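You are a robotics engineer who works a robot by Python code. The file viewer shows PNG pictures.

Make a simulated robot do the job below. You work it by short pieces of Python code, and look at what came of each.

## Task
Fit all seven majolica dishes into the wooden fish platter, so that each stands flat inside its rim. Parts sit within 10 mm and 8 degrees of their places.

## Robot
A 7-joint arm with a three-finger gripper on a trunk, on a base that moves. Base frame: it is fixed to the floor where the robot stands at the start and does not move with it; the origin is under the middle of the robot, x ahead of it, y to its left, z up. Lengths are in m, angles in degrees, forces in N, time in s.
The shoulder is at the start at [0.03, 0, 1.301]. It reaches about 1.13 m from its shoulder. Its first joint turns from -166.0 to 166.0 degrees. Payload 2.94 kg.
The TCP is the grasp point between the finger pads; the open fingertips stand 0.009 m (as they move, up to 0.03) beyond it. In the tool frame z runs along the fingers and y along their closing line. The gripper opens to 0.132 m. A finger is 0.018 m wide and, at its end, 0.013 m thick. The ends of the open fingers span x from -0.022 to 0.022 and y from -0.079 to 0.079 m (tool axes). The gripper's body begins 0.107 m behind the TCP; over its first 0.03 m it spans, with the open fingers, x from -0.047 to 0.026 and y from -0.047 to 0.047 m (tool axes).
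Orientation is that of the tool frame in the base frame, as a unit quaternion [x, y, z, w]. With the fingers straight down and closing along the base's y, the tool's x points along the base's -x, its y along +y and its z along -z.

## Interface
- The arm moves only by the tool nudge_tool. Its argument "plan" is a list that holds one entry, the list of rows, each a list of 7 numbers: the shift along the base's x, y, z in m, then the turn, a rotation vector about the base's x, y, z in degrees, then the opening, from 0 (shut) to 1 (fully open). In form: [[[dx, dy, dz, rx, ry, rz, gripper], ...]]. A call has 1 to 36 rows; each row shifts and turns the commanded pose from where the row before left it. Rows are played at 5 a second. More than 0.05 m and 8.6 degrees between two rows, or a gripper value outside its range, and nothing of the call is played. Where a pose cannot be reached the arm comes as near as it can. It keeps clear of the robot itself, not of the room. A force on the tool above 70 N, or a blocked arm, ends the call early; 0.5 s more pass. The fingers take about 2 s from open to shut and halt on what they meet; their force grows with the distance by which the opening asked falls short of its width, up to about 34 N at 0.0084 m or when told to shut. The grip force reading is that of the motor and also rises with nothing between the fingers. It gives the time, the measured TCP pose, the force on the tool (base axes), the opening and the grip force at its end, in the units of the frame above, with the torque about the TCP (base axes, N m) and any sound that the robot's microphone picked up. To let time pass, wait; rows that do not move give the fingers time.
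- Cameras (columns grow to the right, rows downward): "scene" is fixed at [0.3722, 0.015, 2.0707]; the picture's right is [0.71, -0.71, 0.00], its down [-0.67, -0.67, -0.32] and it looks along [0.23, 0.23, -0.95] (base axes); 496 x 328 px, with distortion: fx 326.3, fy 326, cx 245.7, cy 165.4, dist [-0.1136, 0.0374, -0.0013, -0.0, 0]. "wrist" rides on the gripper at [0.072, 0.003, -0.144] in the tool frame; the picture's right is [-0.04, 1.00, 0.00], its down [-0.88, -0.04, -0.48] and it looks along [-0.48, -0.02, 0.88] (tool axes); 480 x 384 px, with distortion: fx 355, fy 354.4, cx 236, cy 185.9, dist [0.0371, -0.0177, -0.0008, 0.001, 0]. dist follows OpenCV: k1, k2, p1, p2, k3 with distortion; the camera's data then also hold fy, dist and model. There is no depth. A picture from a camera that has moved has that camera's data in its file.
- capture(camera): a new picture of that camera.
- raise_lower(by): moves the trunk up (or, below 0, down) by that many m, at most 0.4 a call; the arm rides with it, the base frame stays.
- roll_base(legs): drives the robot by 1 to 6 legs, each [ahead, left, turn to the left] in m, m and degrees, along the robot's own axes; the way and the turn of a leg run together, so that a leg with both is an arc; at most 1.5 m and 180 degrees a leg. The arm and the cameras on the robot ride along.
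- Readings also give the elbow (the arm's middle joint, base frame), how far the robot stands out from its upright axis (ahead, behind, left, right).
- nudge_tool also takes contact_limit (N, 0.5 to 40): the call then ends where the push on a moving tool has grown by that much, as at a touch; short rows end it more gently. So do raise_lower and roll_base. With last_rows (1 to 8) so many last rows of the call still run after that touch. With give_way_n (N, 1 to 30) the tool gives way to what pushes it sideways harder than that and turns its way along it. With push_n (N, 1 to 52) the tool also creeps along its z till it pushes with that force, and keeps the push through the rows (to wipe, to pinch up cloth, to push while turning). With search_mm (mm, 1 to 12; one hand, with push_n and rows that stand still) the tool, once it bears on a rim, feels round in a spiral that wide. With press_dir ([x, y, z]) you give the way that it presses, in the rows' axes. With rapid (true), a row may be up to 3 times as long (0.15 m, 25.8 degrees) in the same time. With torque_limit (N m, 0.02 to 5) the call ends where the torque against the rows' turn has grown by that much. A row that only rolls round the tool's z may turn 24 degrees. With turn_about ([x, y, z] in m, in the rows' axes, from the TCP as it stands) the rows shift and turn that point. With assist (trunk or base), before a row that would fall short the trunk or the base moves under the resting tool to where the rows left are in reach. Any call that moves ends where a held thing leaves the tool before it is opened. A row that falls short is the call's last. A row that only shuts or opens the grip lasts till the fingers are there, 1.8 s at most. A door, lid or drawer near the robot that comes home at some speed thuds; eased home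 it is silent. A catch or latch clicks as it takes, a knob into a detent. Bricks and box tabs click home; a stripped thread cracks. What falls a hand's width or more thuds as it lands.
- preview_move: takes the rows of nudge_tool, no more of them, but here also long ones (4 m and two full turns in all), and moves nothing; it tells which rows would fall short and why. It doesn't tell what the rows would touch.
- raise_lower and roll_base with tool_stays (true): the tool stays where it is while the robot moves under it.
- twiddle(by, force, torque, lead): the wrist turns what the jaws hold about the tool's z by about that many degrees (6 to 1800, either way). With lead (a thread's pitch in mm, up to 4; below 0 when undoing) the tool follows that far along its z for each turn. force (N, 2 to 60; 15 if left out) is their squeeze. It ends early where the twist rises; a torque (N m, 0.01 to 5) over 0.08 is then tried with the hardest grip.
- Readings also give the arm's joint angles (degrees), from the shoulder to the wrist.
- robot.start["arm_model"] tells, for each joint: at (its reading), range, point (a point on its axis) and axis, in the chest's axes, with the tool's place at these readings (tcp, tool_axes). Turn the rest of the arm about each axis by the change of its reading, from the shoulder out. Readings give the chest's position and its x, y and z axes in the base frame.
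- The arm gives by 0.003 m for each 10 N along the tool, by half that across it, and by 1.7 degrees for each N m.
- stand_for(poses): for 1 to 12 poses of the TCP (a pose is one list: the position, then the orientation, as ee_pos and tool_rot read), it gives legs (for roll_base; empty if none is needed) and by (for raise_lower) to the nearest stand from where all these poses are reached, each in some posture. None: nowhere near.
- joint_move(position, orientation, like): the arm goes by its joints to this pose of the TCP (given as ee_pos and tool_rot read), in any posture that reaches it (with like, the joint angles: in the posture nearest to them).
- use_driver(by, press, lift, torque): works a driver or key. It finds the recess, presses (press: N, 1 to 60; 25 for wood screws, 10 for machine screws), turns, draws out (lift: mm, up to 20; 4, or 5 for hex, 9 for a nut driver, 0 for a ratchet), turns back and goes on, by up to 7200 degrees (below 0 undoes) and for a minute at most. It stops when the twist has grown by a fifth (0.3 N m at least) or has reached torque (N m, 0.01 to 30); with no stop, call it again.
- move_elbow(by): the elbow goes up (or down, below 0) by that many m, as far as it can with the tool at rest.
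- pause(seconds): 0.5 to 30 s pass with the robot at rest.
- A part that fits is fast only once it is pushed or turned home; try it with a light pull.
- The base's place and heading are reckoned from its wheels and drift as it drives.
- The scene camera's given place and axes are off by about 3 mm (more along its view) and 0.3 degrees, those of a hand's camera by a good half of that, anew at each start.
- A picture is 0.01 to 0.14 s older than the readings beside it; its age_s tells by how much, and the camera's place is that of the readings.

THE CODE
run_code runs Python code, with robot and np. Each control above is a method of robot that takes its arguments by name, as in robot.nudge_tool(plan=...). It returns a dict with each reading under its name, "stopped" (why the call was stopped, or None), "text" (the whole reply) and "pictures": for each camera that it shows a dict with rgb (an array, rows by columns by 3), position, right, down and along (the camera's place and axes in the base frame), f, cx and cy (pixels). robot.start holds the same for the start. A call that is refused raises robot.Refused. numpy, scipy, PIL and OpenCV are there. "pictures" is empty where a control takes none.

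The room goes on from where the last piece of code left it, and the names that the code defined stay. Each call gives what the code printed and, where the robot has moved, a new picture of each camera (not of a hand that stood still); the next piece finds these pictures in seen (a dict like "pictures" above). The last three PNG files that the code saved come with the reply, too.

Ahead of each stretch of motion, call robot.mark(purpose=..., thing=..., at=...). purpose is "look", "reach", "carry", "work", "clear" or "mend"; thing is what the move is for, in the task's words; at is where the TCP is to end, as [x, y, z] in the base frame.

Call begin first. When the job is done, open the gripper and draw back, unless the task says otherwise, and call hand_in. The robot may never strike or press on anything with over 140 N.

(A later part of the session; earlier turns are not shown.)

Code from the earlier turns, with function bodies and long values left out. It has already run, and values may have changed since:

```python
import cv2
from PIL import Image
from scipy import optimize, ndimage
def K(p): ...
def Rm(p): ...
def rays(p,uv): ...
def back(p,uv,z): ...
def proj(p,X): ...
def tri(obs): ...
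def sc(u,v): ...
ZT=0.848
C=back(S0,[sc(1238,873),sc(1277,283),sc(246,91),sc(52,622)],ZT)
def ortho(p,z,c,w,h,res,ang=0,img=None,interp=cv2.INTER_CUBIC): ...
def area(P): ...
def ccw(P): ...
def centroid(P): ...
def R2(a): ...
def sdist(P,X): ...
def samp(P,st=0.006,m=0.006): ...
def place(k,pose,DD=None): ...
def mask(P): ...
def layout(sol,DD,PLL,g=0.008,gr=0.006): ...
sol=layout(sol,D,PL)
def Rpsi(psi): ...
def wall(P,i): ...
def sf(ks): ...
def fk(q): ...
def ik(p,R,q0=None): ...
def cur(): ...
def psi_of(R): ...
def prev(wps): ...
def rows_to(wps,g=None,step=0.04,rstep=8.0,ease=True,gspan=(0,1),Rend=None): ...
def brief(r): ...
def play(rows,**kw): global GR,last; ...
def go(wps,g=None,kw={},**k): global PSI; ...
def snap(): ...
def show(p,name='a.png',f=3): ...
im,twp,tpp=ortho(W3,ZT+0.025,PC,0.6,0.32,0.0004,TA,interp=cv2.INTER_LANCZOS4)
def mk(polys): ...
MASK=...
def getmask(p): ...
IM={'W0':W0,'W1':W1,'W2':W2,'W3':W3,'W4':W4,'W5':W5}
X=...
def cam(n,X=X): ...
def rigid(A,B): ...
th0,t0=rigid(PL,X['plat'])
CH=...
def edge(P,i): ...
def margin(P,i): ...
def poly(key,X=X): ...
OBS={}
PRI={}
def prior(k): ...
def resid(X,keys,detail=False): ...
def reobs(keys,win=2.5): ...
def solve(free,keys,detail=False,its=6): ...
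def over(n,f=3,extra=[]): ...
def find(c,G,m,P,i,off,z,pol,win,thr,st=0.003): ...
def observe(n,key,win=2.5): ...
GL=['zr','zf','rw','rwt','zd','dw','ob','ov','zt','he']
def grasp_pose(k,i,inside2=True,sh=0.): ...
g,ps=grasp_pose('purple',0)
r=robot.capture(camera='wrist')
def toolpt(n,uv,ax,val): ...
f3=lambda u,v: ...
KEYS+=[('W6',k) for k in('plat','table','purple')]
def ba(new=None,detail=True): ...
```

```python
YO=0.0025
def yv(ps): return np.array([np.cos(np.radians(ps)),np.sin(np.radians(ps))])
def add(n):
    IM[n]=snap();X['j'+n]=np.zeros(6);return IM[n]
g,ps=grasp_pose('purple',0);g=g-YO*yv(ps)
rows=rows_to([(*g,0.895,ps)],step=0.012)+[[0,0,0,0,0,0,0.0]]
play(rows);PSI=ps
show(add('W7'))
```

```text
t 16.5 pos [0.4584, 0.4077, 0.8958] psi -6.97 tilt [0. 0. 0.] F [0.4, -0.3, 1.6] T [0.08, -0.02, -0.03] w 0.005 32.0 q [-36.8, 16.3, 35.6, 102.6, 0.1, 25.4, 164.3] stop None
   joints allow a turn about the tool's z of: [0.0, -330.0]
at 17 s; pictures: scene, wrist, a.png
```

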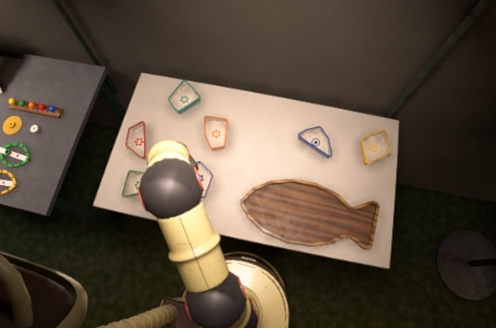

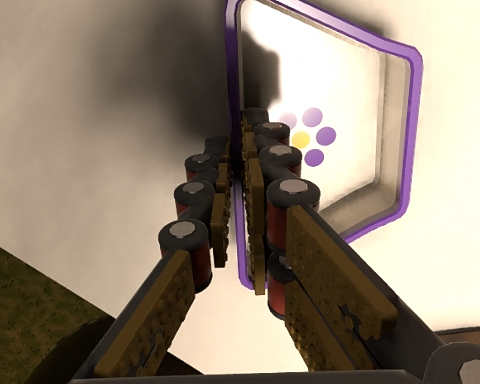

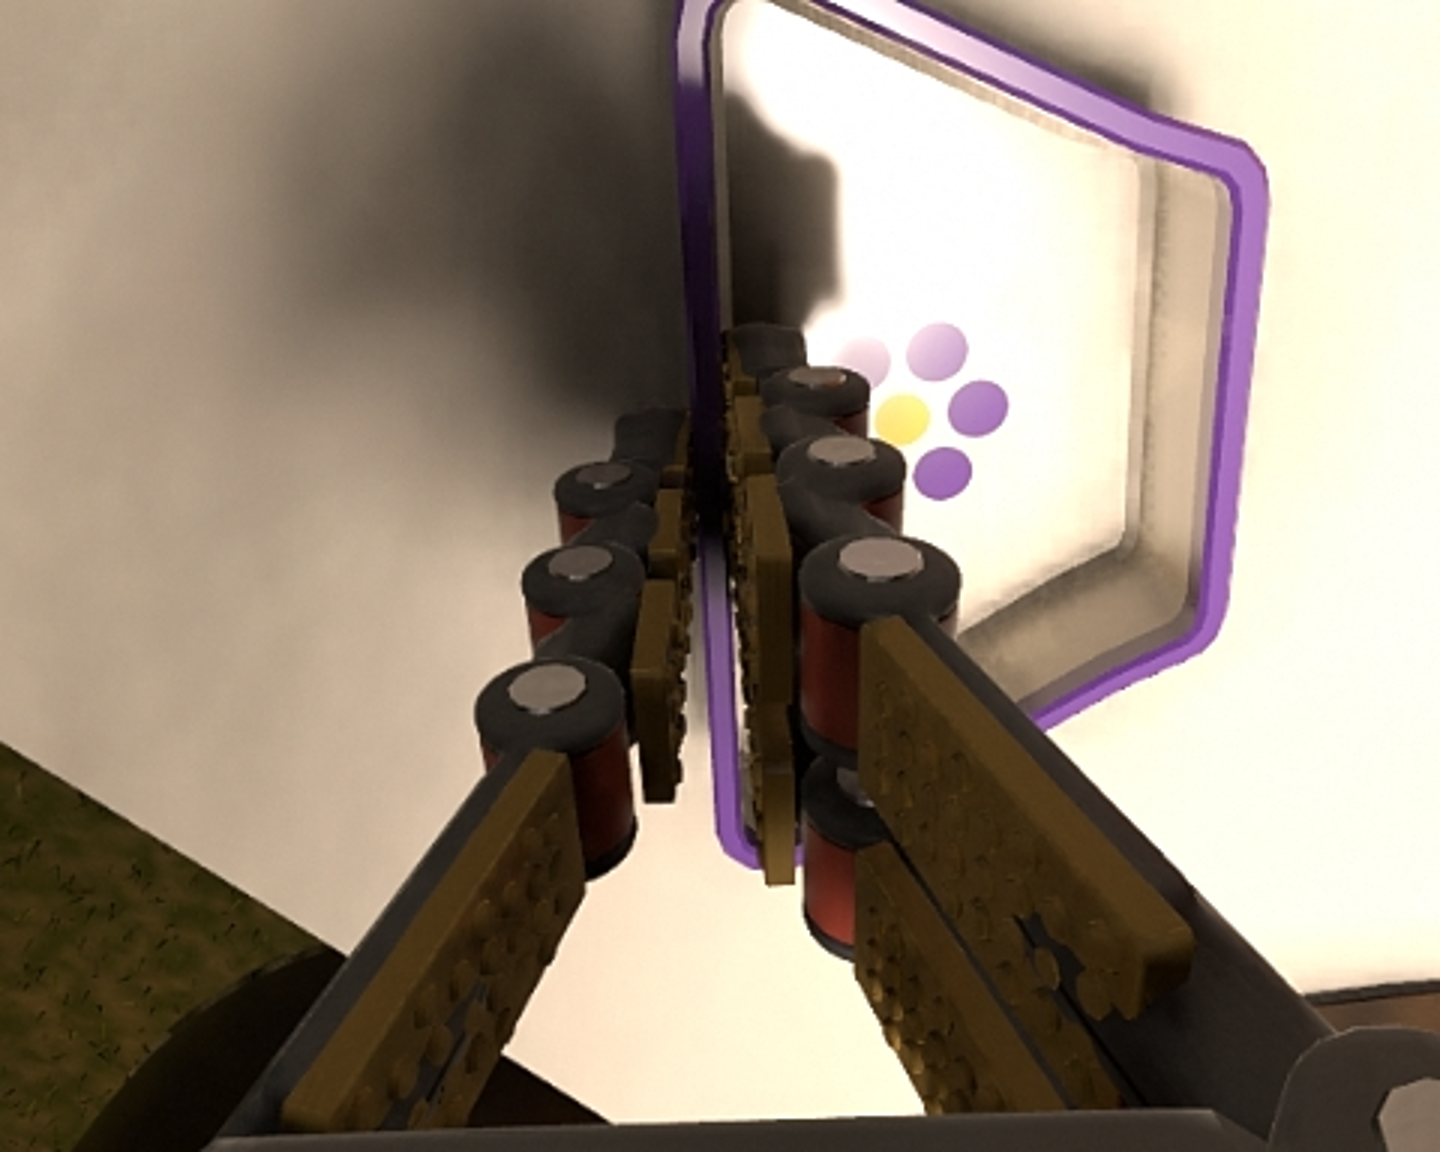

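```python
MASK['shut']=mk([np.array([(200,1152),(465,700),(515,560),(548,470),(605,400),(705,395),(705,315),(812,315),(880,375),(918,450),(972,560),(970,640),(1330,1020),(1440,1020),(1440,1152),(915,1152),(790,950),(745,890),(728,560),(700,560),(690,810),(640,850),(440,1152)])/3])
def H(c):
    T=np.eye(4);T[:3,:3]=Rm(c).T;T[:3,3]=c['position'];return T
def inhand(n,k,ref,tilt_sd=0.02,wins=(6,3,2)):
    "virtual camera that sees the dish at its first place; returns the 4x4 that takes it from there to now"
    v='h'+n;p=dict(IM[n]);q=IM[ref]
    for f in('position','right','down','along'):p[f]=q[f]
    IM[v]=p;X['j'+v]=X['j'+ref].copy();PRI['j'+v]=(np.zeros(6),np.r_[[.005]*3,tilt_sd,tilt_sd,.02])
    for w in wins: reobs([(v,k)],w);solve(['j'+v],[(v,k)])
    resid(X,[(v,k)],True)
    T=H(cam(n))@np.linalg.inv(H(cam(v)));P=np.c_[X[k],np.full(len(X[k]),X['zd'][0])]@T[:3,:3].T+T[:3,3]
    print('top z',(P[:,2]*1000).round(1),'tilt',np.degrees(T[:2,2]).round(2),'j',(X['j'+v]*1000).round(1))
    return T,P
T,P=inhand('W7','purple','W7');print((P[:,:2]-X['purple']).round(4))
RIM=-0.0013
def contacts(P,others):
    "pairs: point on P (edge,t) with a facing line"
    out=[]
    for i in range(len(P)):
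        a,e,nn,L=edge(P,i)
        for name,Q,sg in [('rim',X['plat'],1)]+[(k,q,-1) for k,q in others.items()]:
            for j in range(len(Q)):
                b,f,m,M=edge(Q,j)
                if sg*(m@nn)<np.cos(np.radians(7)): continue
                ts=sorted([(b-a)@e,(b+f*M-a)@e]);lo=max(ts[0],margin(P,i)-.004);hi=min(ts[1],L-margin(P,i+1)+.004)
                if hi-lo<0.015 or abs((a+e*(lo+hi)/2-b)@m)>0.012: continue
                out.append((name,i,j,lo,hi,b+(RIM*m if sg==1 else 0),m*sg))
    return out
def gaps(P,cs):
    r=[]
    for name,i,j,lo,hi,b,m in cs:
        a,e,nn,L=edge(P,i);r.append([(b-a-e*lo)@m,(b-a-e*hi)@m])
    return np.array(r)*1000
def mv(P,x): c=centroid(P);return (P-c)@R2(np.radians(x[0])).T+c+np.array(x[1:3])/1000
def pg(P,cs): print([(c[0],c[1],g.round(1).tolist()) for c,g in zip(cs,gaps(P,cs))])
def seat(P,others,gr,gd):
    cs=contacts(P,others);tg=np.array([[gr if c[0]=='rim' else gd]*2 for c in cs])
    o=optimize.least_squares(lambda x:np.r_[(gaps(mv(P,x),cs)-tg).ravel(),x*0.01],np.zeros(3));Q=mv(P,o.x);pg(Q,cs);return Q
def near_target(k):
    Q=place(k,sol[k])@R2(th0).T+t0;th,t=rigid(X[k],Q);return X[k]@R2(th).T+t
TG={};TG['purple']=seat(near_target('purple'),{},3,3)
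def tcp_for(P,Q,turn=0):
    th,t=rigid(P[:,:2],Q);p,R=cur();d=np.degrees(th);d+=360*round((turn-d)/360);ps=psi_of(R);ps+=360*round((PSI-ps)/360)
    return R2(th)@p[:2]+t,ps+d
g,ps=tcp_for(P,TG['purple'],127);print(g,ps)
p,_=cur()
rows=rows_to([(*p[:2],0.945,PSI),(*(p[:2]*.8+g*.2),0.97,PSI*.8+ps*.2),(*(p[:2]*.1+g*.9),0.965,PSI*.1+ps*.9),(*g,0.932,ps)])
print(len(rows),robot.preview_move(plan=[rows])['text'])
```

```text
hW7 purple 115 med|r| 0.2 []
top z [886.3 887.1 886.2 885.9] tilt [0.43 0.2 ] j [ 0.3  0.1 -0.4  3.5 -7.4  4.4]
[[-0.0014 -0.0006]
 [-0.0021 -0.0005]
 [-0.0019 -0.0009]
 [-0.0015 -0.001 ]]
[('rim', 0, [3.2, 2.1]), ('rim', 1, [2.4, 3.0]), ('rim', 3, [1.9, 3.4])]
[ 0.82555151 -0.18694546] 118.20180833284037
21 every row is in reach
at 17 s; pictures: scene, wrist
```

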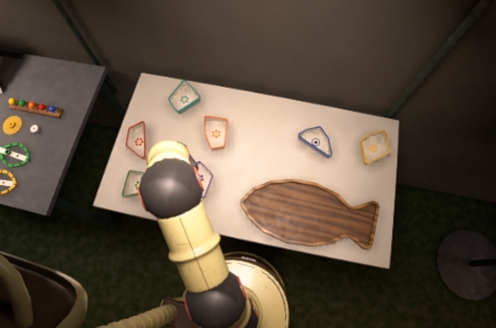

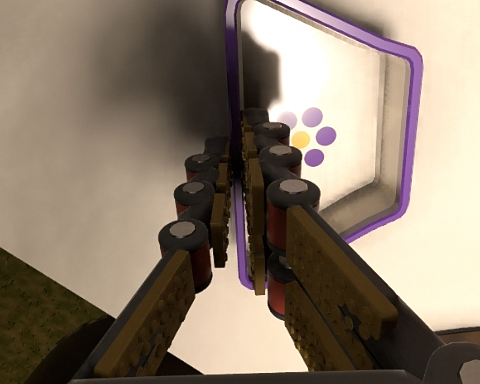

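```python
robot.mark(purpose="carry",thing="purple majolica dish",at=[*g.tolist(),0.908])
play(rows);PSI=ps
show(add('W8'))
T,P=inhand('W8','purple','W7')
```

```text
t 21.8 pos [0.8266, -0.1855, 0.9326] psi 118.35 tilt [0.08 0.14 0.  ] F [0.7, 0.2, -1.8] T [-0.06, -0.07, 0.05] w 0.005 32.4 q [45.3, 22.5, 30.4, 90.6, -0.1, 36.2, -42.9] stop None
   joints allow a turn about the tool's z of: [210.0, -130.0]
hW8 purple 93 med|r| 0.21 []
top z [921.2 921.6 921.  920.9] tilt [-0.25  0.2 ] j [ 0.9 -0.6 -0.1  6.6 -3.   5. ]
at 22 s; pictures: scene, wrist, a.png
```

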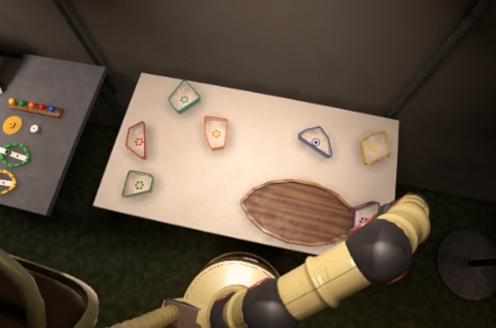

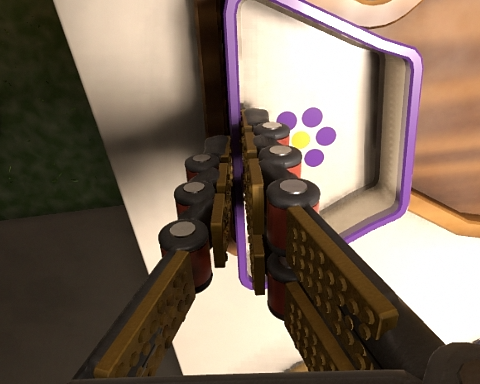

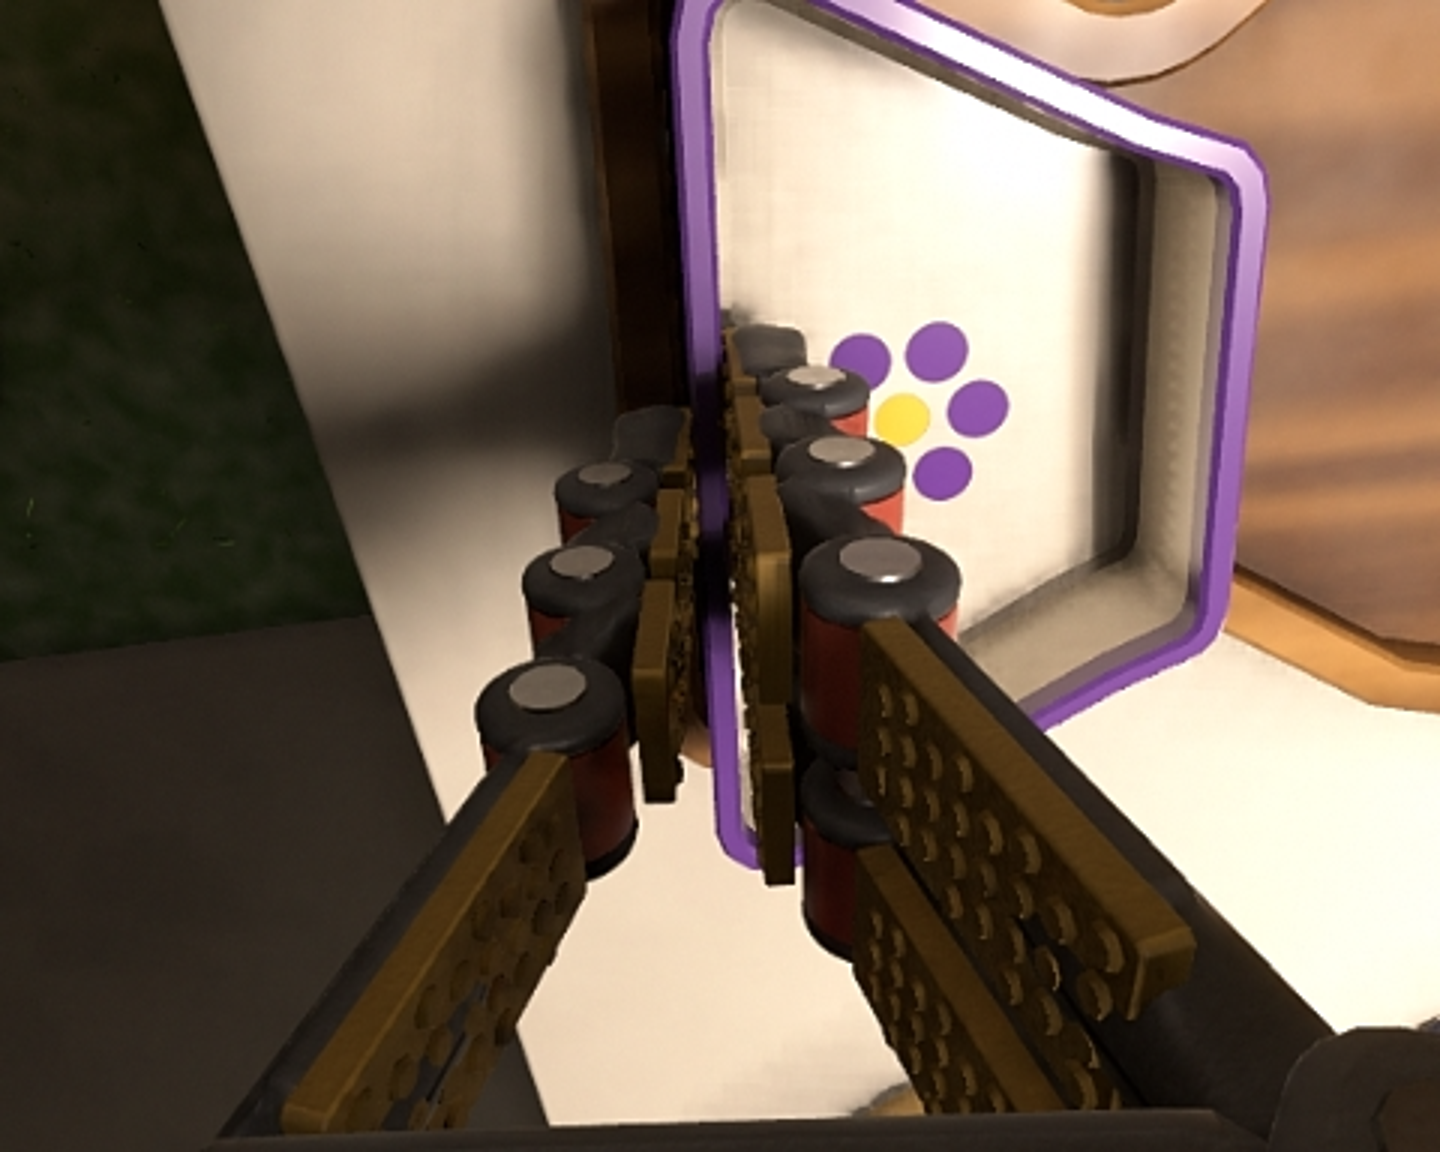

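```python
DH=0.037
def rounded(P,r=0.009):
    out=[]
    for i in range(len(P)):
        _,e0,n0,_=edge(P,(i-1)%len(P));_,e1,n1,_=edge(P,i);c=P[i]-r*(n0+n1)/(1+n0@n1)
        a0=np.arctan2(n0[1],n0[0]);da=(np.arctan2(n1[1],n1[0])-a0)%(2*np.pi)
        out+=[c+r*np.array([np.cos(a),np.sin(a)]) for a in a0+np.linspace(0,da,6)]
    return np.array(out)
def occl(n,items,dil=4):
    c=cam(n);m=np.zeros((384,480),np.uint8)
    for P,z in items:
        Q=samp(rounded(P[:,:2]),0.005,0);Q=np.vstack([np.c_[Q,np.full(len(Q),z)],np.c_[Q,np.full(len(Q),z-DH)]])
        cc_=(Q-c['position'])@Rm(c).T;Q=Q[np.hypot(cc_[:,0],cc_[:,1])<1.5*cc_[:,2]]
        if len(Q)>2: cv2.fillConvexPoly(m,cv2.convexHull(np.round(proj(c,Q)).astype(np.int32)),1)
    return 1-cv2.dilate(m,np.ones((2*dil+1,)*2,np.uint8))
def offs(P,d): return np.array([P[i]+d*(edge(P,(i-1)%len(P))[2]+edge(P,i)[2])/(1+edge(P,(i-1)%len(P))[2]@edge(P,i)[2]) for i in range(len(P))])
def pts(P,z,st=0.002): Q=samp(P[:,:2],st,0.004);return np.c_[Q,np.full(len(Q),z)]
def platpts(): return [(pts(offs(X['plat'],-.001),X['zr'][0]),(255,0,0)),(pts(offs(X['plat'],.011),X['zr'][0]),(255,0,0)),(pts(X['table'],X['zt'][0]),(255,0,0))]
m=occl('W8',[(P,P[:,2].mean())]);IM['W8']['kmask']={'plat':m,'table':m}
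a=over('W8',2,platpts())
KEYS+=[('W8','plat'),('W8','table'),('W7','table'),('hW8','purple')]
ba(['W8'])
Image.fromarray(np.hstack([a,over('W8',2,platpts())])).save('a.png')
T,P=inhand('W8','purple','W7');TG['purple']=seat(near_target('purple'),{},2.6,3)
pg(P[:,:2],contacts(P[:,:2],{}));print(tcp_for(P,TG['purple']))
```

```text
Traceback (most recent call last):
  File "code23", line 23, in <module>
    ba(['W8'])
    ~~^^^^^^^^
  File "code19", line 14, in ba
    reobs(KEYS if win==2 or new is None else [q for q in KEYS if q[0] in new],win);solve(objs+GL+['j'+n for n in sorted({q[0] for q in KEYS})],KEYS)
                                                                                   ~~~~~^^^^^^^^^^^^^^^^^^^^^^^^^^^^^^^^^^^^^^^^^^^^^^^^^^^^^^^^^^^^
  File "code16", line 100, in solve
    keys=[k for k in keys if OBS[k]]
                             ~~~^^^
KeyError: ('W7', 'table')
at 22 s; pictures: none, as the robot has not moved
```

```python
ba(['W7','W8'])
Image.fromarray(np.hstack([a,over('W8',2,platpts())])).save('a.png')
T,P=inhand('W8','purple','W7');TG['purple']=seat(near_target('purple'),{},2.6,3)
pg(P[:,:2],contacts(P[:,:2],{}));print(tcp_for(P,TG['purple']))
```

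```text
W8 plat 54 med|r| 0.1 []
W8 table 17 med|r| 0.26 []
W7 table 11 med|r| 0.18 []
{'zr': [874.03], 'zf': [863.54], 'rw': [10.96], 'rwt': [10.39], 'zd': [886.74], 'dw': [-5.03], 'ob': [-1.66], 'ov': [-1.01], 'zt': [850.86], 'he': [1.97, 1.25, 0.68, -1.64, -1.6, -8.62]}
W7 [ 0.1  0.1 -0.2  0.4 -0.3  0.1]
W8 [-0.  -0.1 -0.2 -0.   0.3  0.4]
hW8 purple 103 med|r| 0.2 []
top z [921.4 921.4 921.2 921.2] tilt [-0.04  0.12] j [ 1.4 -0.4  0.3  4.7  0.1  4.6]
[('rim', 0, [2.7, 2.1]), ('rim', 1, [2.1, 2.6]), ('rim', 3, [2.1, 2.7])]
[('rim', 0, [2.2, 2.0]), ('rim', 1, [2.3, 3.0]), ('rim', 3, [2.0, 2.8])]
(array([ 0.82653649, -0.18517765]), np.float64(118.16912888867033))
at 22 s; pictures: a.png
```

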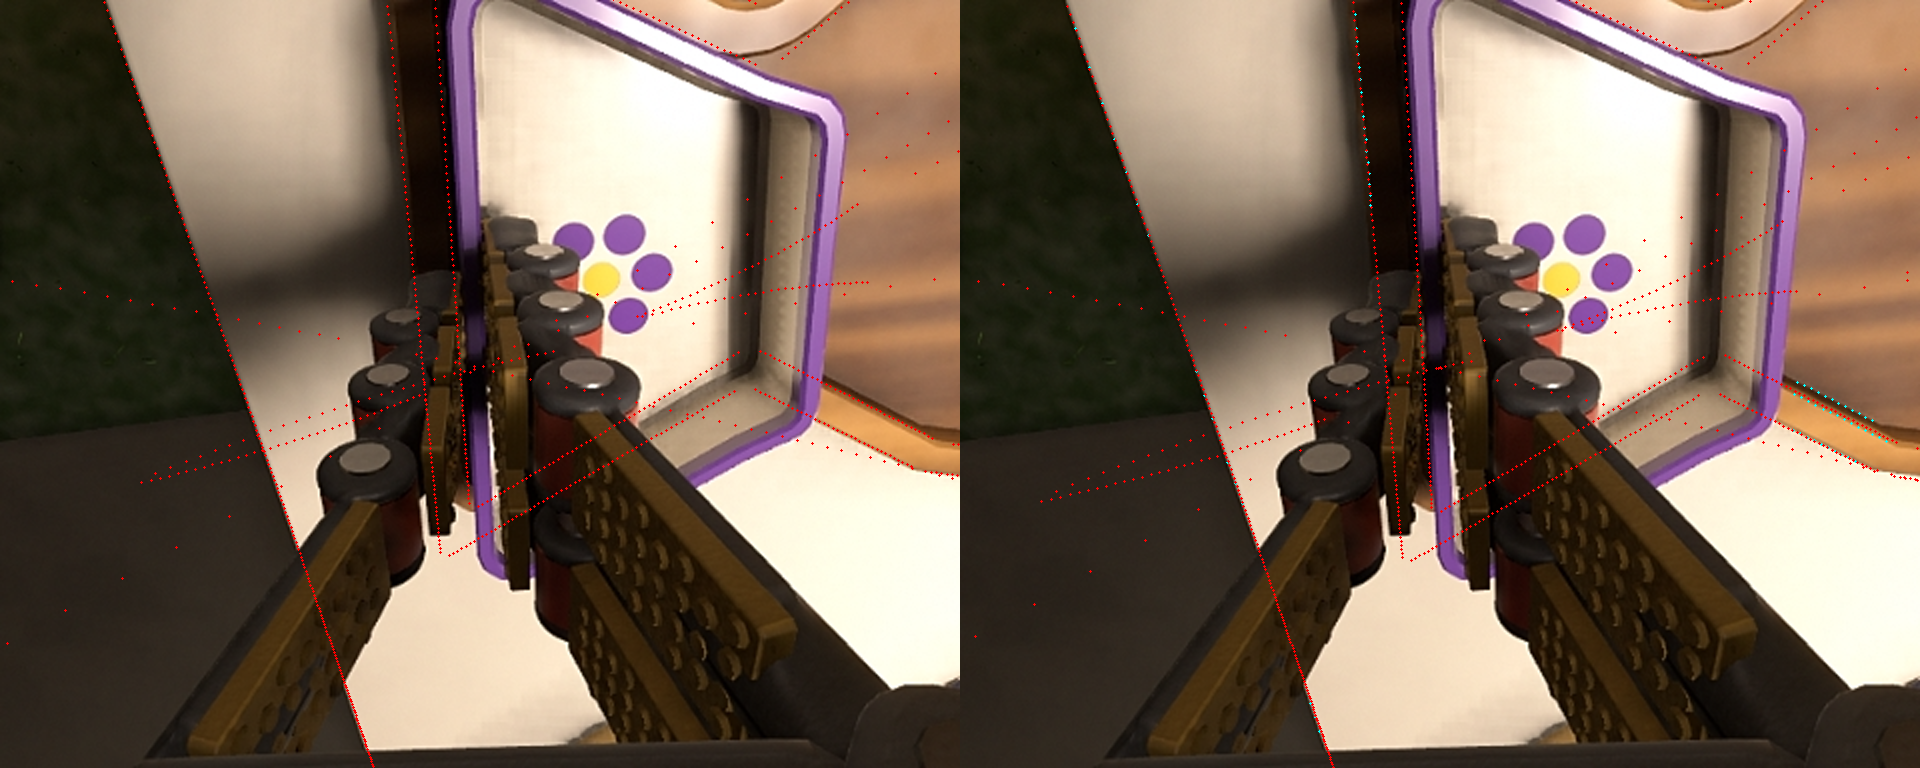

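```python
g,ps=tcp_for(P,TG['purple'])
g=g+0.0004*edge(P[:,:2],3)[2]
rows=rows_to([(*g,0.924,ps)],ease=False)+[[0,0,-0.004,0,0,0,0]]*3+[[0,0,-0.002,0,0,0,0]]*4
play(rows,contact_limit=4);PSI=ps
show(add('W9'),f=2)
T,P=inhand('W9','purple','W7');pg(P[:,:2],contacts(P[:,:2],{}))
```

```text
t 23.7 pos [0.8263, -0.1862, 0.9122] psi 118.24 tilt [0.11 0.03 0.  ] F [1.9, -0.7, -1.0] T [-0.06, -0.07, -0.01] w 0.005 32.8 q [45.4, 23.9, 31.3, 90.1, 0.0, 34.3, -43.1] stop stopped in row 6: the force on the tool changed by as much as was asked; the commanded pose now lies on the row's line, as far along as the tool got
   joints allow a turn about the tool's z of: [210.0, -130.0]
   stopped in row 6: the force on the tool changed by as much as was asked; the commanded pose now lies on the row's line, as far along as the tool got
hW9 purple 98 med|r| 0.2 [(0, 'zero', -0.7)]
top z [901.7 902.1 902.  901.9] tilt [-0.1  -0.09] j [ 1.7 -0.5  0.6  5.3  2.5  5.5]
[('rim', 0, [0.7, 0.4]), ('rim', 1, [3.8, 4.4]), ('rim', 3, [2.1, 2.7])]
at 24 s; pictures: scene, wrist, a.png
```

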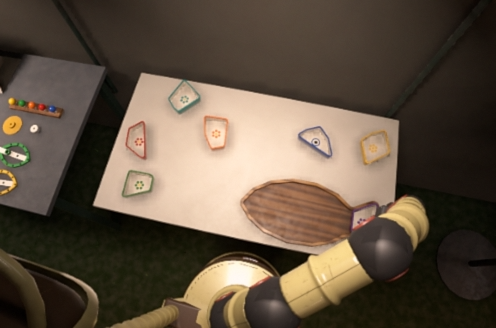

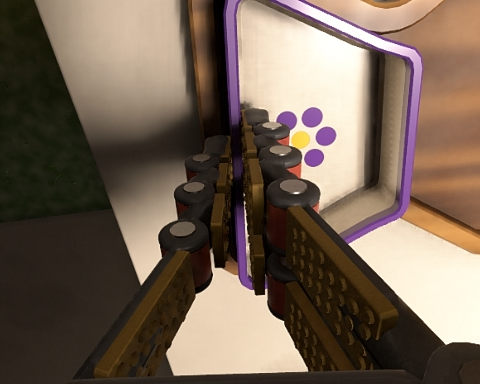

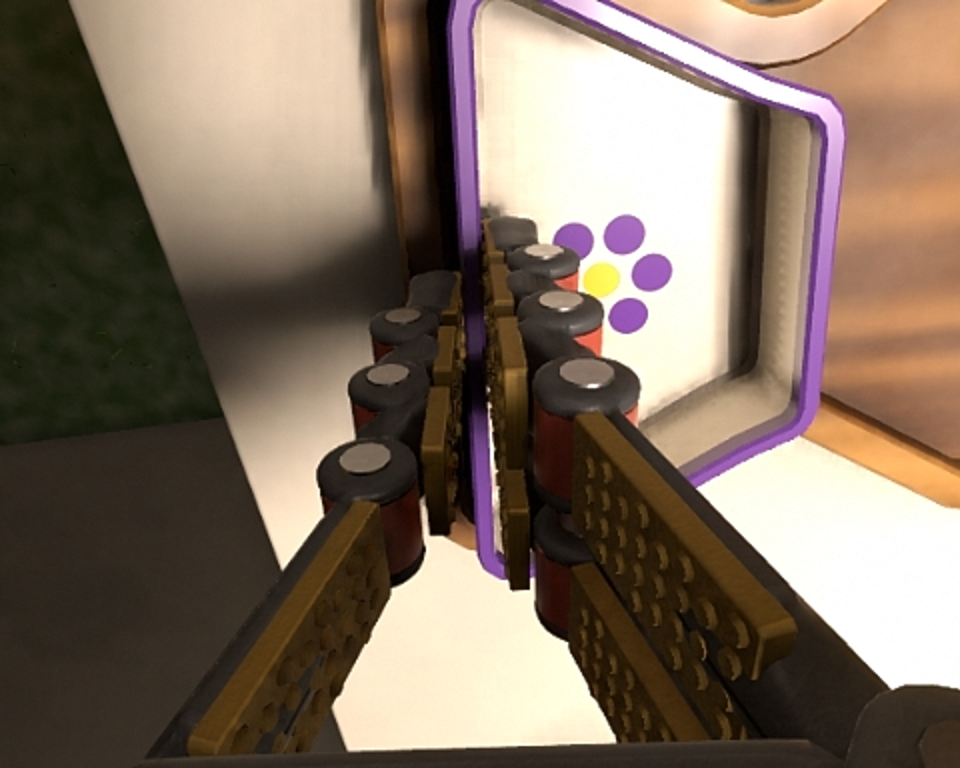

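```python
def over(n,f=3,extra=[],gam=1):
    c=cam(n);im=cv2.resize(((c['rgb']/255.)**gam*255).astype(np.uint8),None,fx=f,fy=f,interpolation=cv2.INTER_CUBIC)
    for Q,cl in extra:
        cc_=(Q-c['position'])@Rm(c).T;Q=Q[np.hypot(cc_[:,0],cc_[:,1])<1.1*cc_[:,2]]
        for u in proj(c,Q): cv2.circle(im,tuple(np.round(((u+.5)*f-.5)).astype(int)),1,cl,-1)
    for (m,key),O in OBS.items():
        if m==n:
            for o in O:
                for u in o[3]: cv2.circle(im,tuple(np.round(((u+.5)*f-.5)).astype(int)),1,(0,255,255),-1)
    return im
m=occl('W9',[(P,P[:,2].mean())]);IM['W9']['kmask']={'plat':m,'table':m}
Image.fromarray(over('W9',3,platpts(),0.6)).save('a.png')
for n in('W7','W8','W9'):
    c=IM[n];R=c['R'].as_matrix();print(n,(R.T@(c['position']-c['tcp'])).round(4),(R.T@c['along']).round(4),c['age_s'])
```

```text
W7 [ 0.072   0.0029 -0.1434] [-0.4778 -0.0211  0.8782] 0.092
W8 [ 0.0723  0.0031 -0.1416] [-0.4758 -0.0224  0.8793] 0.099
W9 [ 0.0725  0.0018 -0.1426] [-0.4759 -0.0207  0.8793] 0.093
at 24 s; pictures: a.png
```

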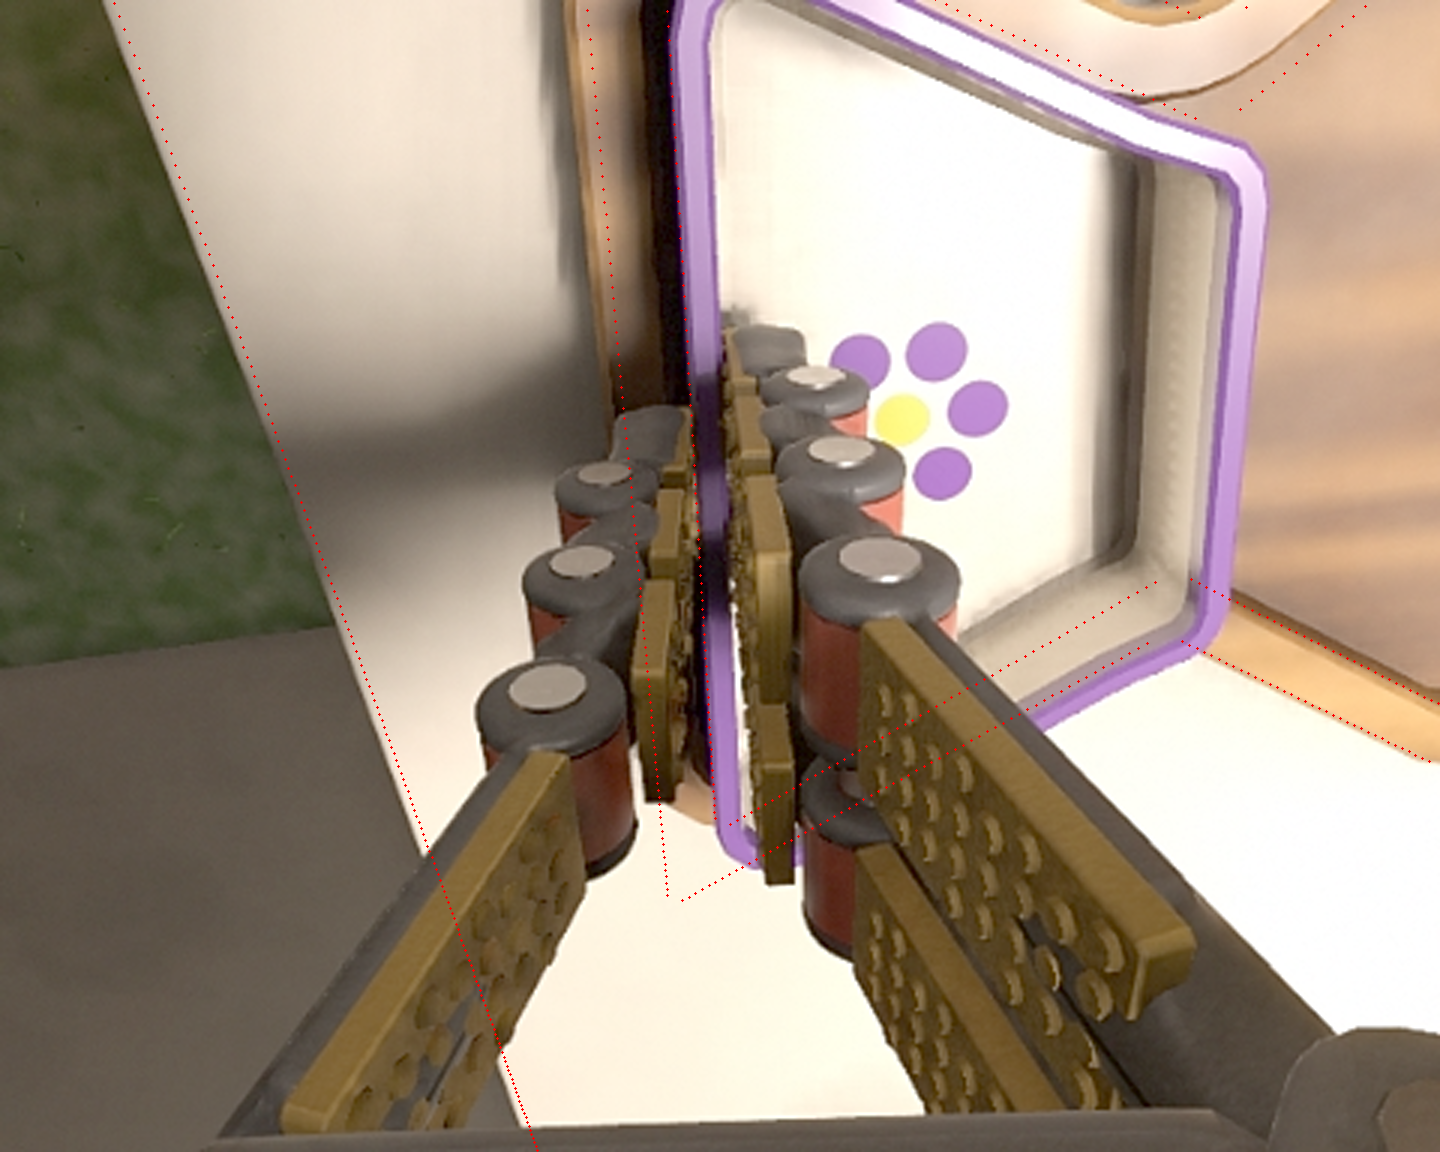

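```python
def prior(k):
    if k in PRI: return PRI[k]
    if k=='he': return np.zeros(6),np.r_[[.0015]*3,[.003]*3]
    if k in('jW0','jW1'): return np.zeros(6),np.array([.05,.05,.001,.002,.002,.1])
    if k[0]=='j': return np.zeros(6),np.r_[[.001]*3,.002,.002,.003]
    return None
def ba(new=None,detail=True,wins=(7,4,2.5)):
    objs=sorted({q[1].split('@')[0] for q in KEYS})+sorted({'T'+q[1] for q in KEYS if '@' in q[1]})
    for win in wins:
        reobs(KEYS if win==wins[-1] or new is None else [q for q in KEYS if q[0] in new or q not in OBS],win);solve(objs+GL+['j'+n for n in sorted({q[0] for q in KEYS})],KEYS)
    if detail:
        resid(X,[q for q in KEYS if (new is None or q[0] in new) and OBS[q]],True);print({k:(X[k]*1000).round(2).tolist() for k in GL})
        for n in new or []: print(n,(X['j'+n]*1000).round(1))
KEYS+=[('W9','plat'),('W9','table')]
ba(['W8','W9'],wins=(8,6,4,3))
ba(None,wins=(3,2.5))
for n in IM: print(n,(X['j'+n]*1000).round(1))
T,P=inhand('W9','purple','W7');pg(P[:,:2],contacts(P[:,:2],{}))
Image.fromarray(over('W9',3,platpts(),0.6)).save('a.png')
Image.fromarray(np.hstack([over('W1',4,platpts())[:900,950:1750],over('W0',4,platpts())[550:1450,850:1650]])).save('b.png')
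```

```text
W8 plat 56 med|r| 0.19 [(8, 'zero', -2.5)]
W8 table 17 med|r| 0.1 []
W9 plat 53 med|r| 0.13 [(8, 'zero', -2.6)]
W9 table 15 med|r| 0.09 []
{'zr': [873.31], 'zf': [862.72], 'rw': [11.06], 'rwt': [10.24], 'zd': [887.44], 'dw': [-4.99], 'ob': [-1.58], 'ov': [-0.88], 'zt': [850.36], 'he': [1.34, 1.7, 0.92, -1.54, -1.53, -5.51]}
W8 [ 0.9 -0.9 -0.9 -0.1  0.2  0.8]
W9 [-0.2  0.6 -0.1  0.7  0.3  0.2]
W0 plat 427 med|r| 0.21 [(1, 'rwt', -1.0), (2, 'rwt', -0.9), (3, 'rwt', 1.4), (6, 'zero', -0.9), (8, 'zero', -0.5)]
W0 table 66 med|r| 0.09 []
W1 plat 118 med|r| 0.2 []
W1 table 69 med|r| 0.09 []
W2 plat 417 med|r| 0.14 [(6, 'zero', -1.8), (8, 'zero', -1.3), (12, 'zero', 0.5)]
W2 table 76 med|r| 0.1 []
W3 plat 534 med|r| 0.17 [(4, 'zero', 0.6), (7, 'rwt', 0.8), (8, 'zero', -1.0), (9, 'zero', -0.5)]
W3 table 53 med|r| 0.19 []
W4 plat 154 med|r| 0.11 [(14, 'rwt', -0.6)]
W4 table 63 med|r| 0.01 []
W5 plat 49 med|r| 0.35 []
W5 table 32 med|r| 0.1 []
W4 purple 193 med|r| 0.2 [(3, 'dw', -1.0)]
W5 purple 199 med|r| 0.11 [(3, 'dw', -1.7)]
W6 plat 3 med|r| 0.32 []
W6 table 19 med|r| 0.09 []
W6 purple 154 med|r| 0.11 []
W8 plat 40 med|r| 0.1 []
W8 table 17 med|r| 0.1 []
W7 table 11 med|r| 0.09 []
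hW8 purple 102 med|r| 0.2 []
W9 plat 45 med|r| 0.12 []
W9 table 15 med|r| 0.1 []
{'zr': [873.27], 'zf': [862.7], 'rw': [11.01], 'rwt': [10.23], 'zd': [887.19], 'dw': [-5.0], 'ob': [-1.63], 'ov': [-0.87], 'zt': [850.41], 'he': [1.27, 1.7, 0.92, -1.59, -1.51, -5.52]}
W0 [ 2.6  3.4  0.3  0.6 -0.7 13.3]
W1 [ 2.5  6.3 -0.2 -0.2 -1.3 14.8]
W2 [-0.1  0.4  0.8 -0.7 -0.6 -2.1]
W3 [0.  1.7 0.7 0.5 0.6 0.1]
W4 [ 0.1 -0.4 -0.4  0.7 -0.7 -0.8]
W5 [-0.5 -1.3 -0.4  0.5 -0.6 -2.1]
W6 [-0.4 -0.1  0.3 -0.  -0.6 -1.2]
W7 [ 0.2  0.1 -0.3  0.6 -0.2  0.7]
hW7 [ 0.3  0.1 -0.4  3.5 -7.4  4.4]
W8 [ 0.9 -0.9 -0.8 -0.1  0.2  0.9]
hW8 [ 1.5 -0.4  0.4  3.   1.8  3.2]
W9 [-0.2  0.6 -0.1  0.7  0.3  0.3]
hW9 [ 1.7 -0.5  0.6  5.3  2.5  5.5]
hW9 purple 96 med|r| 0.18 [(0, 'zero', -0.6)]
top z [902.  902.2 902.4 902.3] tilt [ 0.03 -0.16] j [ 1.7 -0.5  0.7  4.1  4.   4. ]
[('rim', 0, [2.7, 2.5]), ('rim', 1, [3.3, 4.1]), ('rim', 3, [1.6, 1.8])]
at 24 s; pictures: a.png, b.png
```

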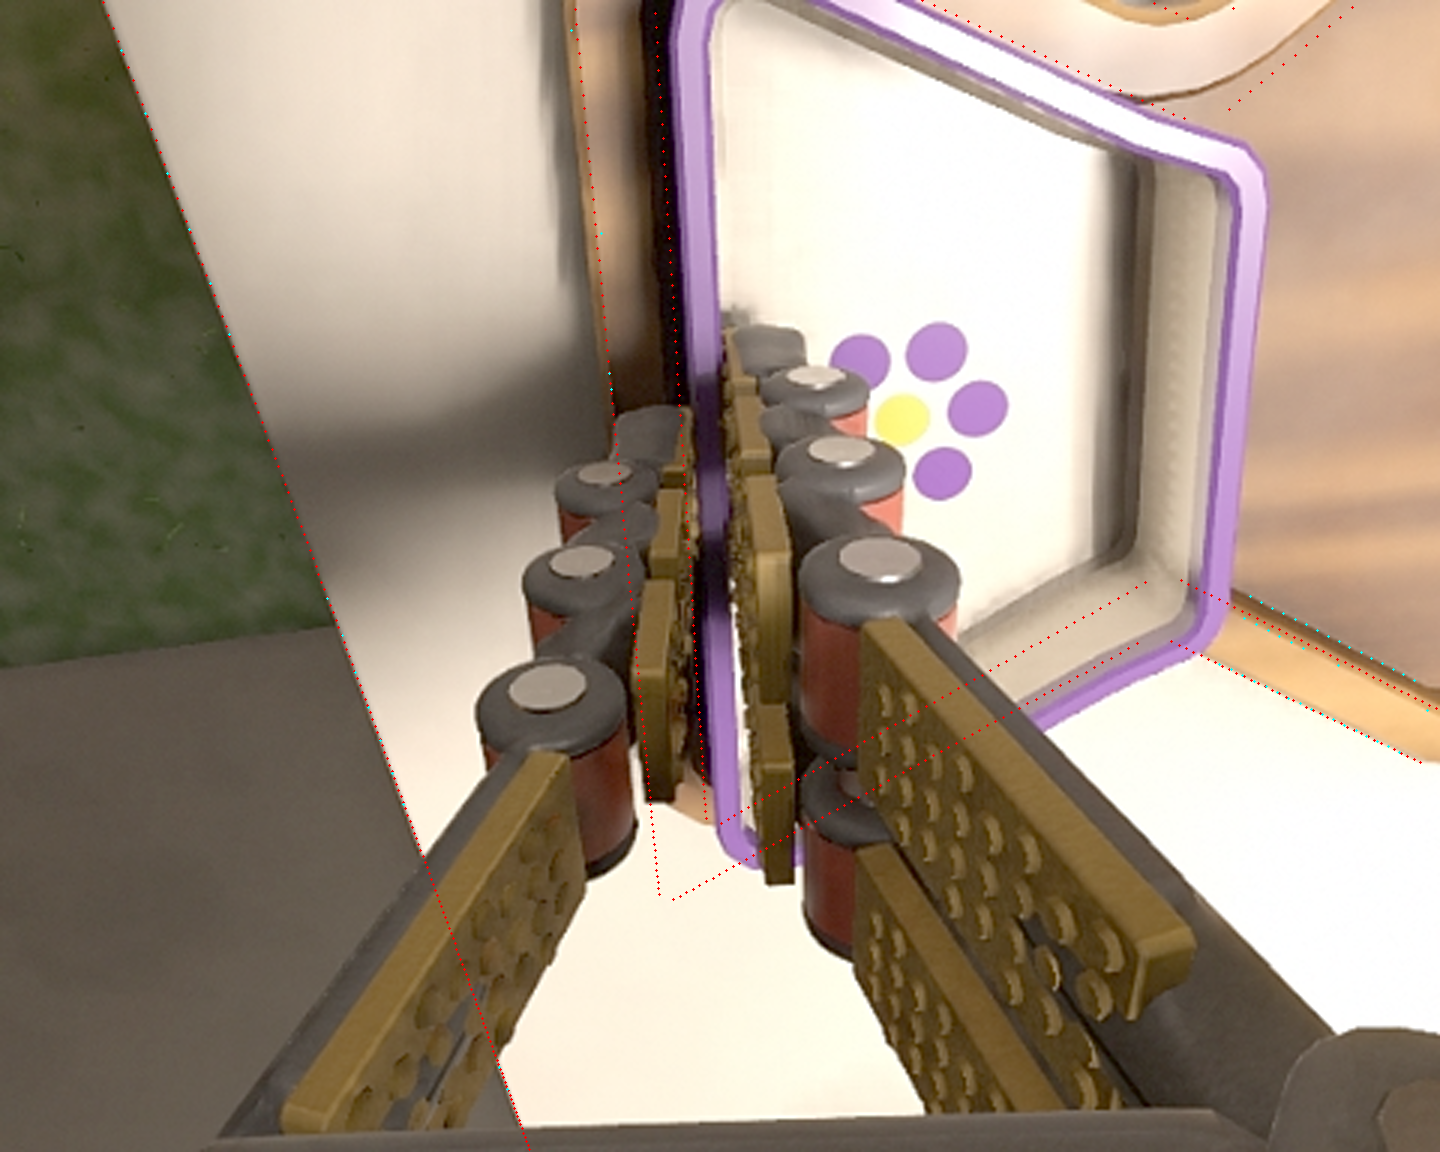

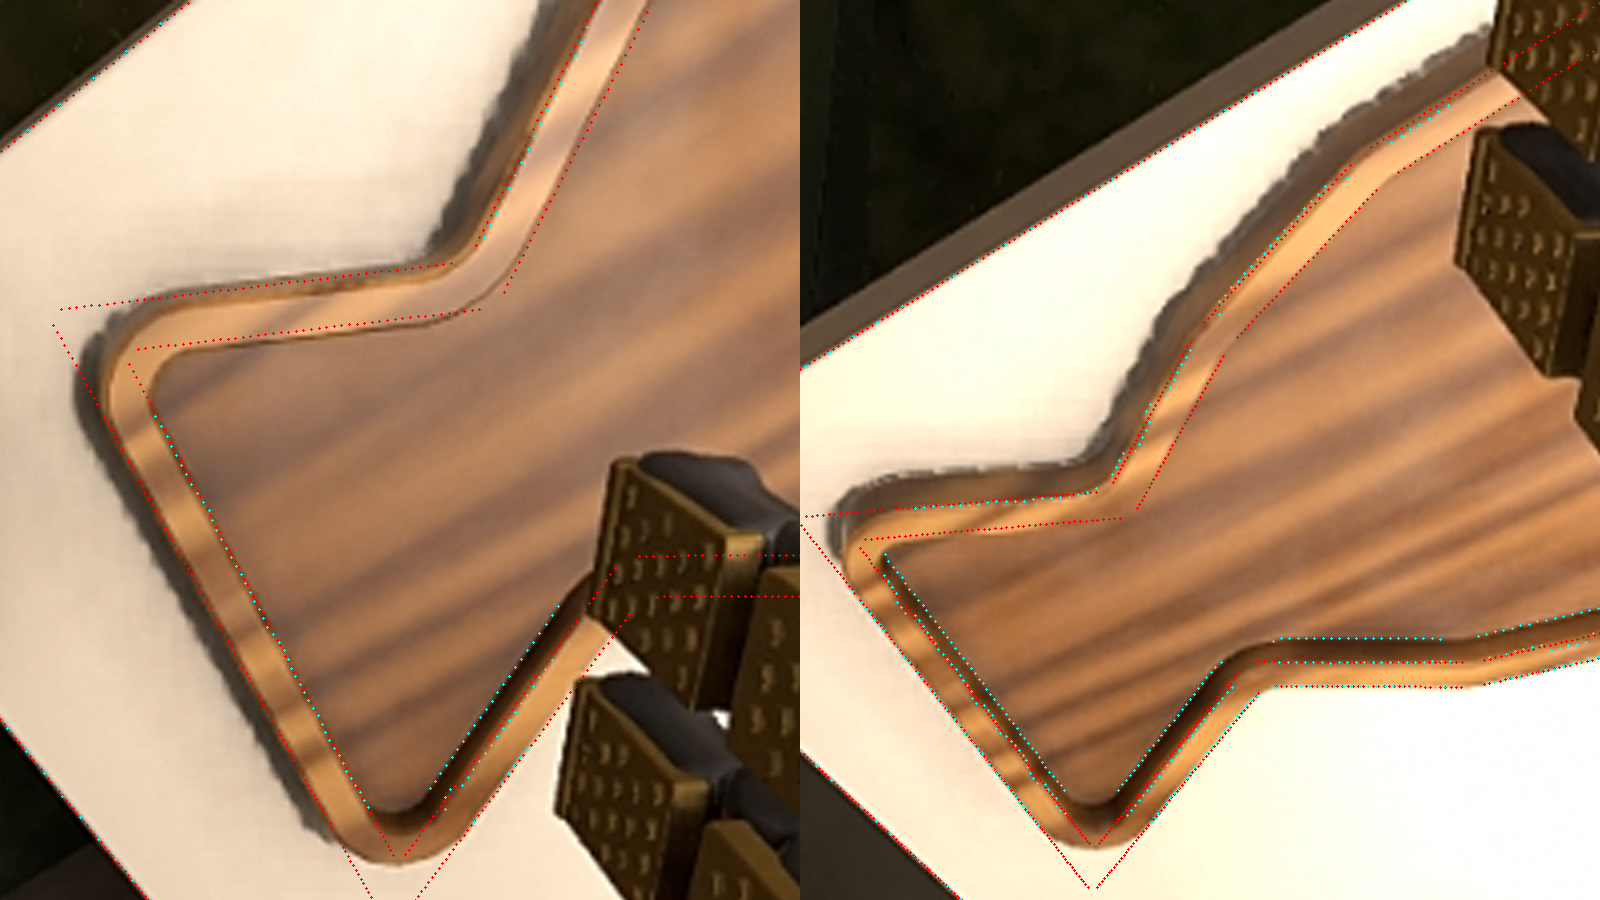

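```python
def observe(n,key,win=2.5):
    c=cam(n);k=key.split('@')[0];G=ndimage.spline_filter(c['rgb'].astype(float)@np.array(CH[k]));m=getmask(c);P=poly(key);O=[]
    if 'kmask' in c and key in c['kmask']: m=m*c['kmask'][key]
    zk='zr' if k=='plat' else 'zt' if k=='table' else 'zd' if '@' not in key else 'zp'
    for i in range(len(P)):
        a,e,nn,L=edge(P,i);h=c['position'][2]-X[zk][0];sl=(c['position'][:2]-a)@nn/h
        dist=np.linalg.norm(np.r_[a+e*L/2,X[zk][0]]-c['position'])
        if k=='plat':
            F=[];wpx=-sl*0.010*355/dist
            if sl-0.012/h<-0.01: F.append(('rw','zr',1,10))
            if wpx>2.0: F+=[('zero','zf',-1,7)]
            if -0.03<sl<0.55: F.append(('ov','zr',0,7))
        elif k=='table': F=[('zero','zt',-1,40)]
        else:
            F=[]
            if sl>-0.15: F.append(('dw',zk,-1,12))
            if sl<0.02: F.append(('zero',zk,1,12))
        for o,z,pol,thr in F:
            u=find(c,G,m,P,i,X[o][0],X[z][0],pol,win*(2 if k=='table' else 1),thr,0.01 if k=='table' else 0.003)
            if len(u)>=3: O.append((i,o,z,u))
    return O
X['plat']=offs(X['plat'],-0.0014);RIM=0.;X['rw']=np.array([.0124]);X['ov']=np.array([.0005]);PRI['ov']=(np.array([.0005]),np.array([.0002]))
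GL=['zr','zf','rw','zd','dw','ov','zt','he']
def platpts(): return [(pts(X['plat'],X['zr'][0]),(255,0,0)),(pts(offs(X['plat'],X['rw'][0]),X['zr'][0]),(255,0,0)),(pts(X['table'],X['zt'][0]),(255,0,0))]
ba(['W8','W9'],wins=(3,),detail=False)
ba(['W8','W9'],wins=(8,6,4,3),detail=False)
ba(None,wins=(3,2.5))
for n in IM: print(n,(X['j'+n]*1000).round(1))
T,P=inhand('W9','purple','W7');pg(P[:,:2],contacts(P[:,:2],{}))
Image.fromarray(over('W9',3,platpts(),0.6)).save('a.png')
Image.fromarray(np.hstack([over('W1',4,platpts())[:1100,950:1750],over('W3',3,platpts())[50:1150,350:1100]])).save('b.png')
```

```text
W0 plat 246 med|r| 0.1 []
W0 table 66 med|r| 0.03 []
W1 plat 72 med|r| 0.1 []
W1 table 69 med|r| 0.0 []
W2 plat 281 med|r| 0.1 []
W2 table 76 med|r| 0.1 []
W3 plat 448 med|r| 0.09 []
W3 table 53 med|r| 0.1 []
W4 plat 116 med|r| 0.1 []
W4 table 63 med|r| 0.1 []
W5 plat 30 med|r| 0.19 []
W5 table 31 med|r| 0.09 []
W4 purple 155 med|r| 0.2 [(3, 'dw', -1.0)]
W5 purple 163 med|r| 0.1 [(3, 'dw', -1.5)]
W6 table 19 med|r| 0.0 []
W6 purple 134 med|r| 0.12 []
W8 plat 38 med|r| 0.11 []
W8 table 17 med|r| 0.08 []
W7 table 11 med|r| 0.1 []
hW8 purple 80 med|r| 0.2 []
W9 plat 36 med|r| 0.1 []
W9 table 13 med|r| 0.1 []
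{'zr': [873.56], 'zf': [863.34], 'rw': [12.74], 'zd': [885.03], 'dw': [-5.07], 'ov': [0.46], 'zt': [850.67], 'he': [0.58, 1.15, 0.62, 0.36, -0.19, -2.76]}
W0 [ 3.5  4.5 -0.1  0.2 -0.4 11.4]
W1 [ 4.4  7.6  0.1 -0.5  1.1 10.8]
W2 [-0.6  0.1  0.6  0.   0.  -3.5]
W3 [ 0.6  0.2 -0.5  0.4 -0.1  2.5]
W4 [ 0.1  0.5  0.3 -0.9 -1.1  0.4]
W5 [-0.4 -0.9 -0.1  0.1  0.5 -0.6]
W6 [-0.4  0.1  0.4 -0.2  0.9 -0.5]
W7 [ 0.1  0.1 -0.1  0.4  0.1  0.7]
hW7 [ 0.3  0.1 -0.4  3.5 -7.4  4.4]
W8 [ 0.7 -0.7 -0.4 -0.  -0.2 -0.7]
hW8 [ 0.9 -0.6 -0.   5.4  0.8  3.9]
W9 [-0.1  0.7 -0.   1.   0.  -0.8]
hW9 [ 1.7 -0.5  0.7  4.1  4.   4. ]
hW9 purple 75 med|r| 0.2 []
top z [900.3 900.7 900.8 900.6] tilt [-0.06 -0.22] j [ 1.3 -0.7  0.3  5.5  4.   4.8]
[('rim', 0, [2.0, 2.2]), ('rim', 1, [1.5, 2.2]), ('rim', 3, [-1.2, -1.4])]
at 24 s; pictures: a.png, b.png
```

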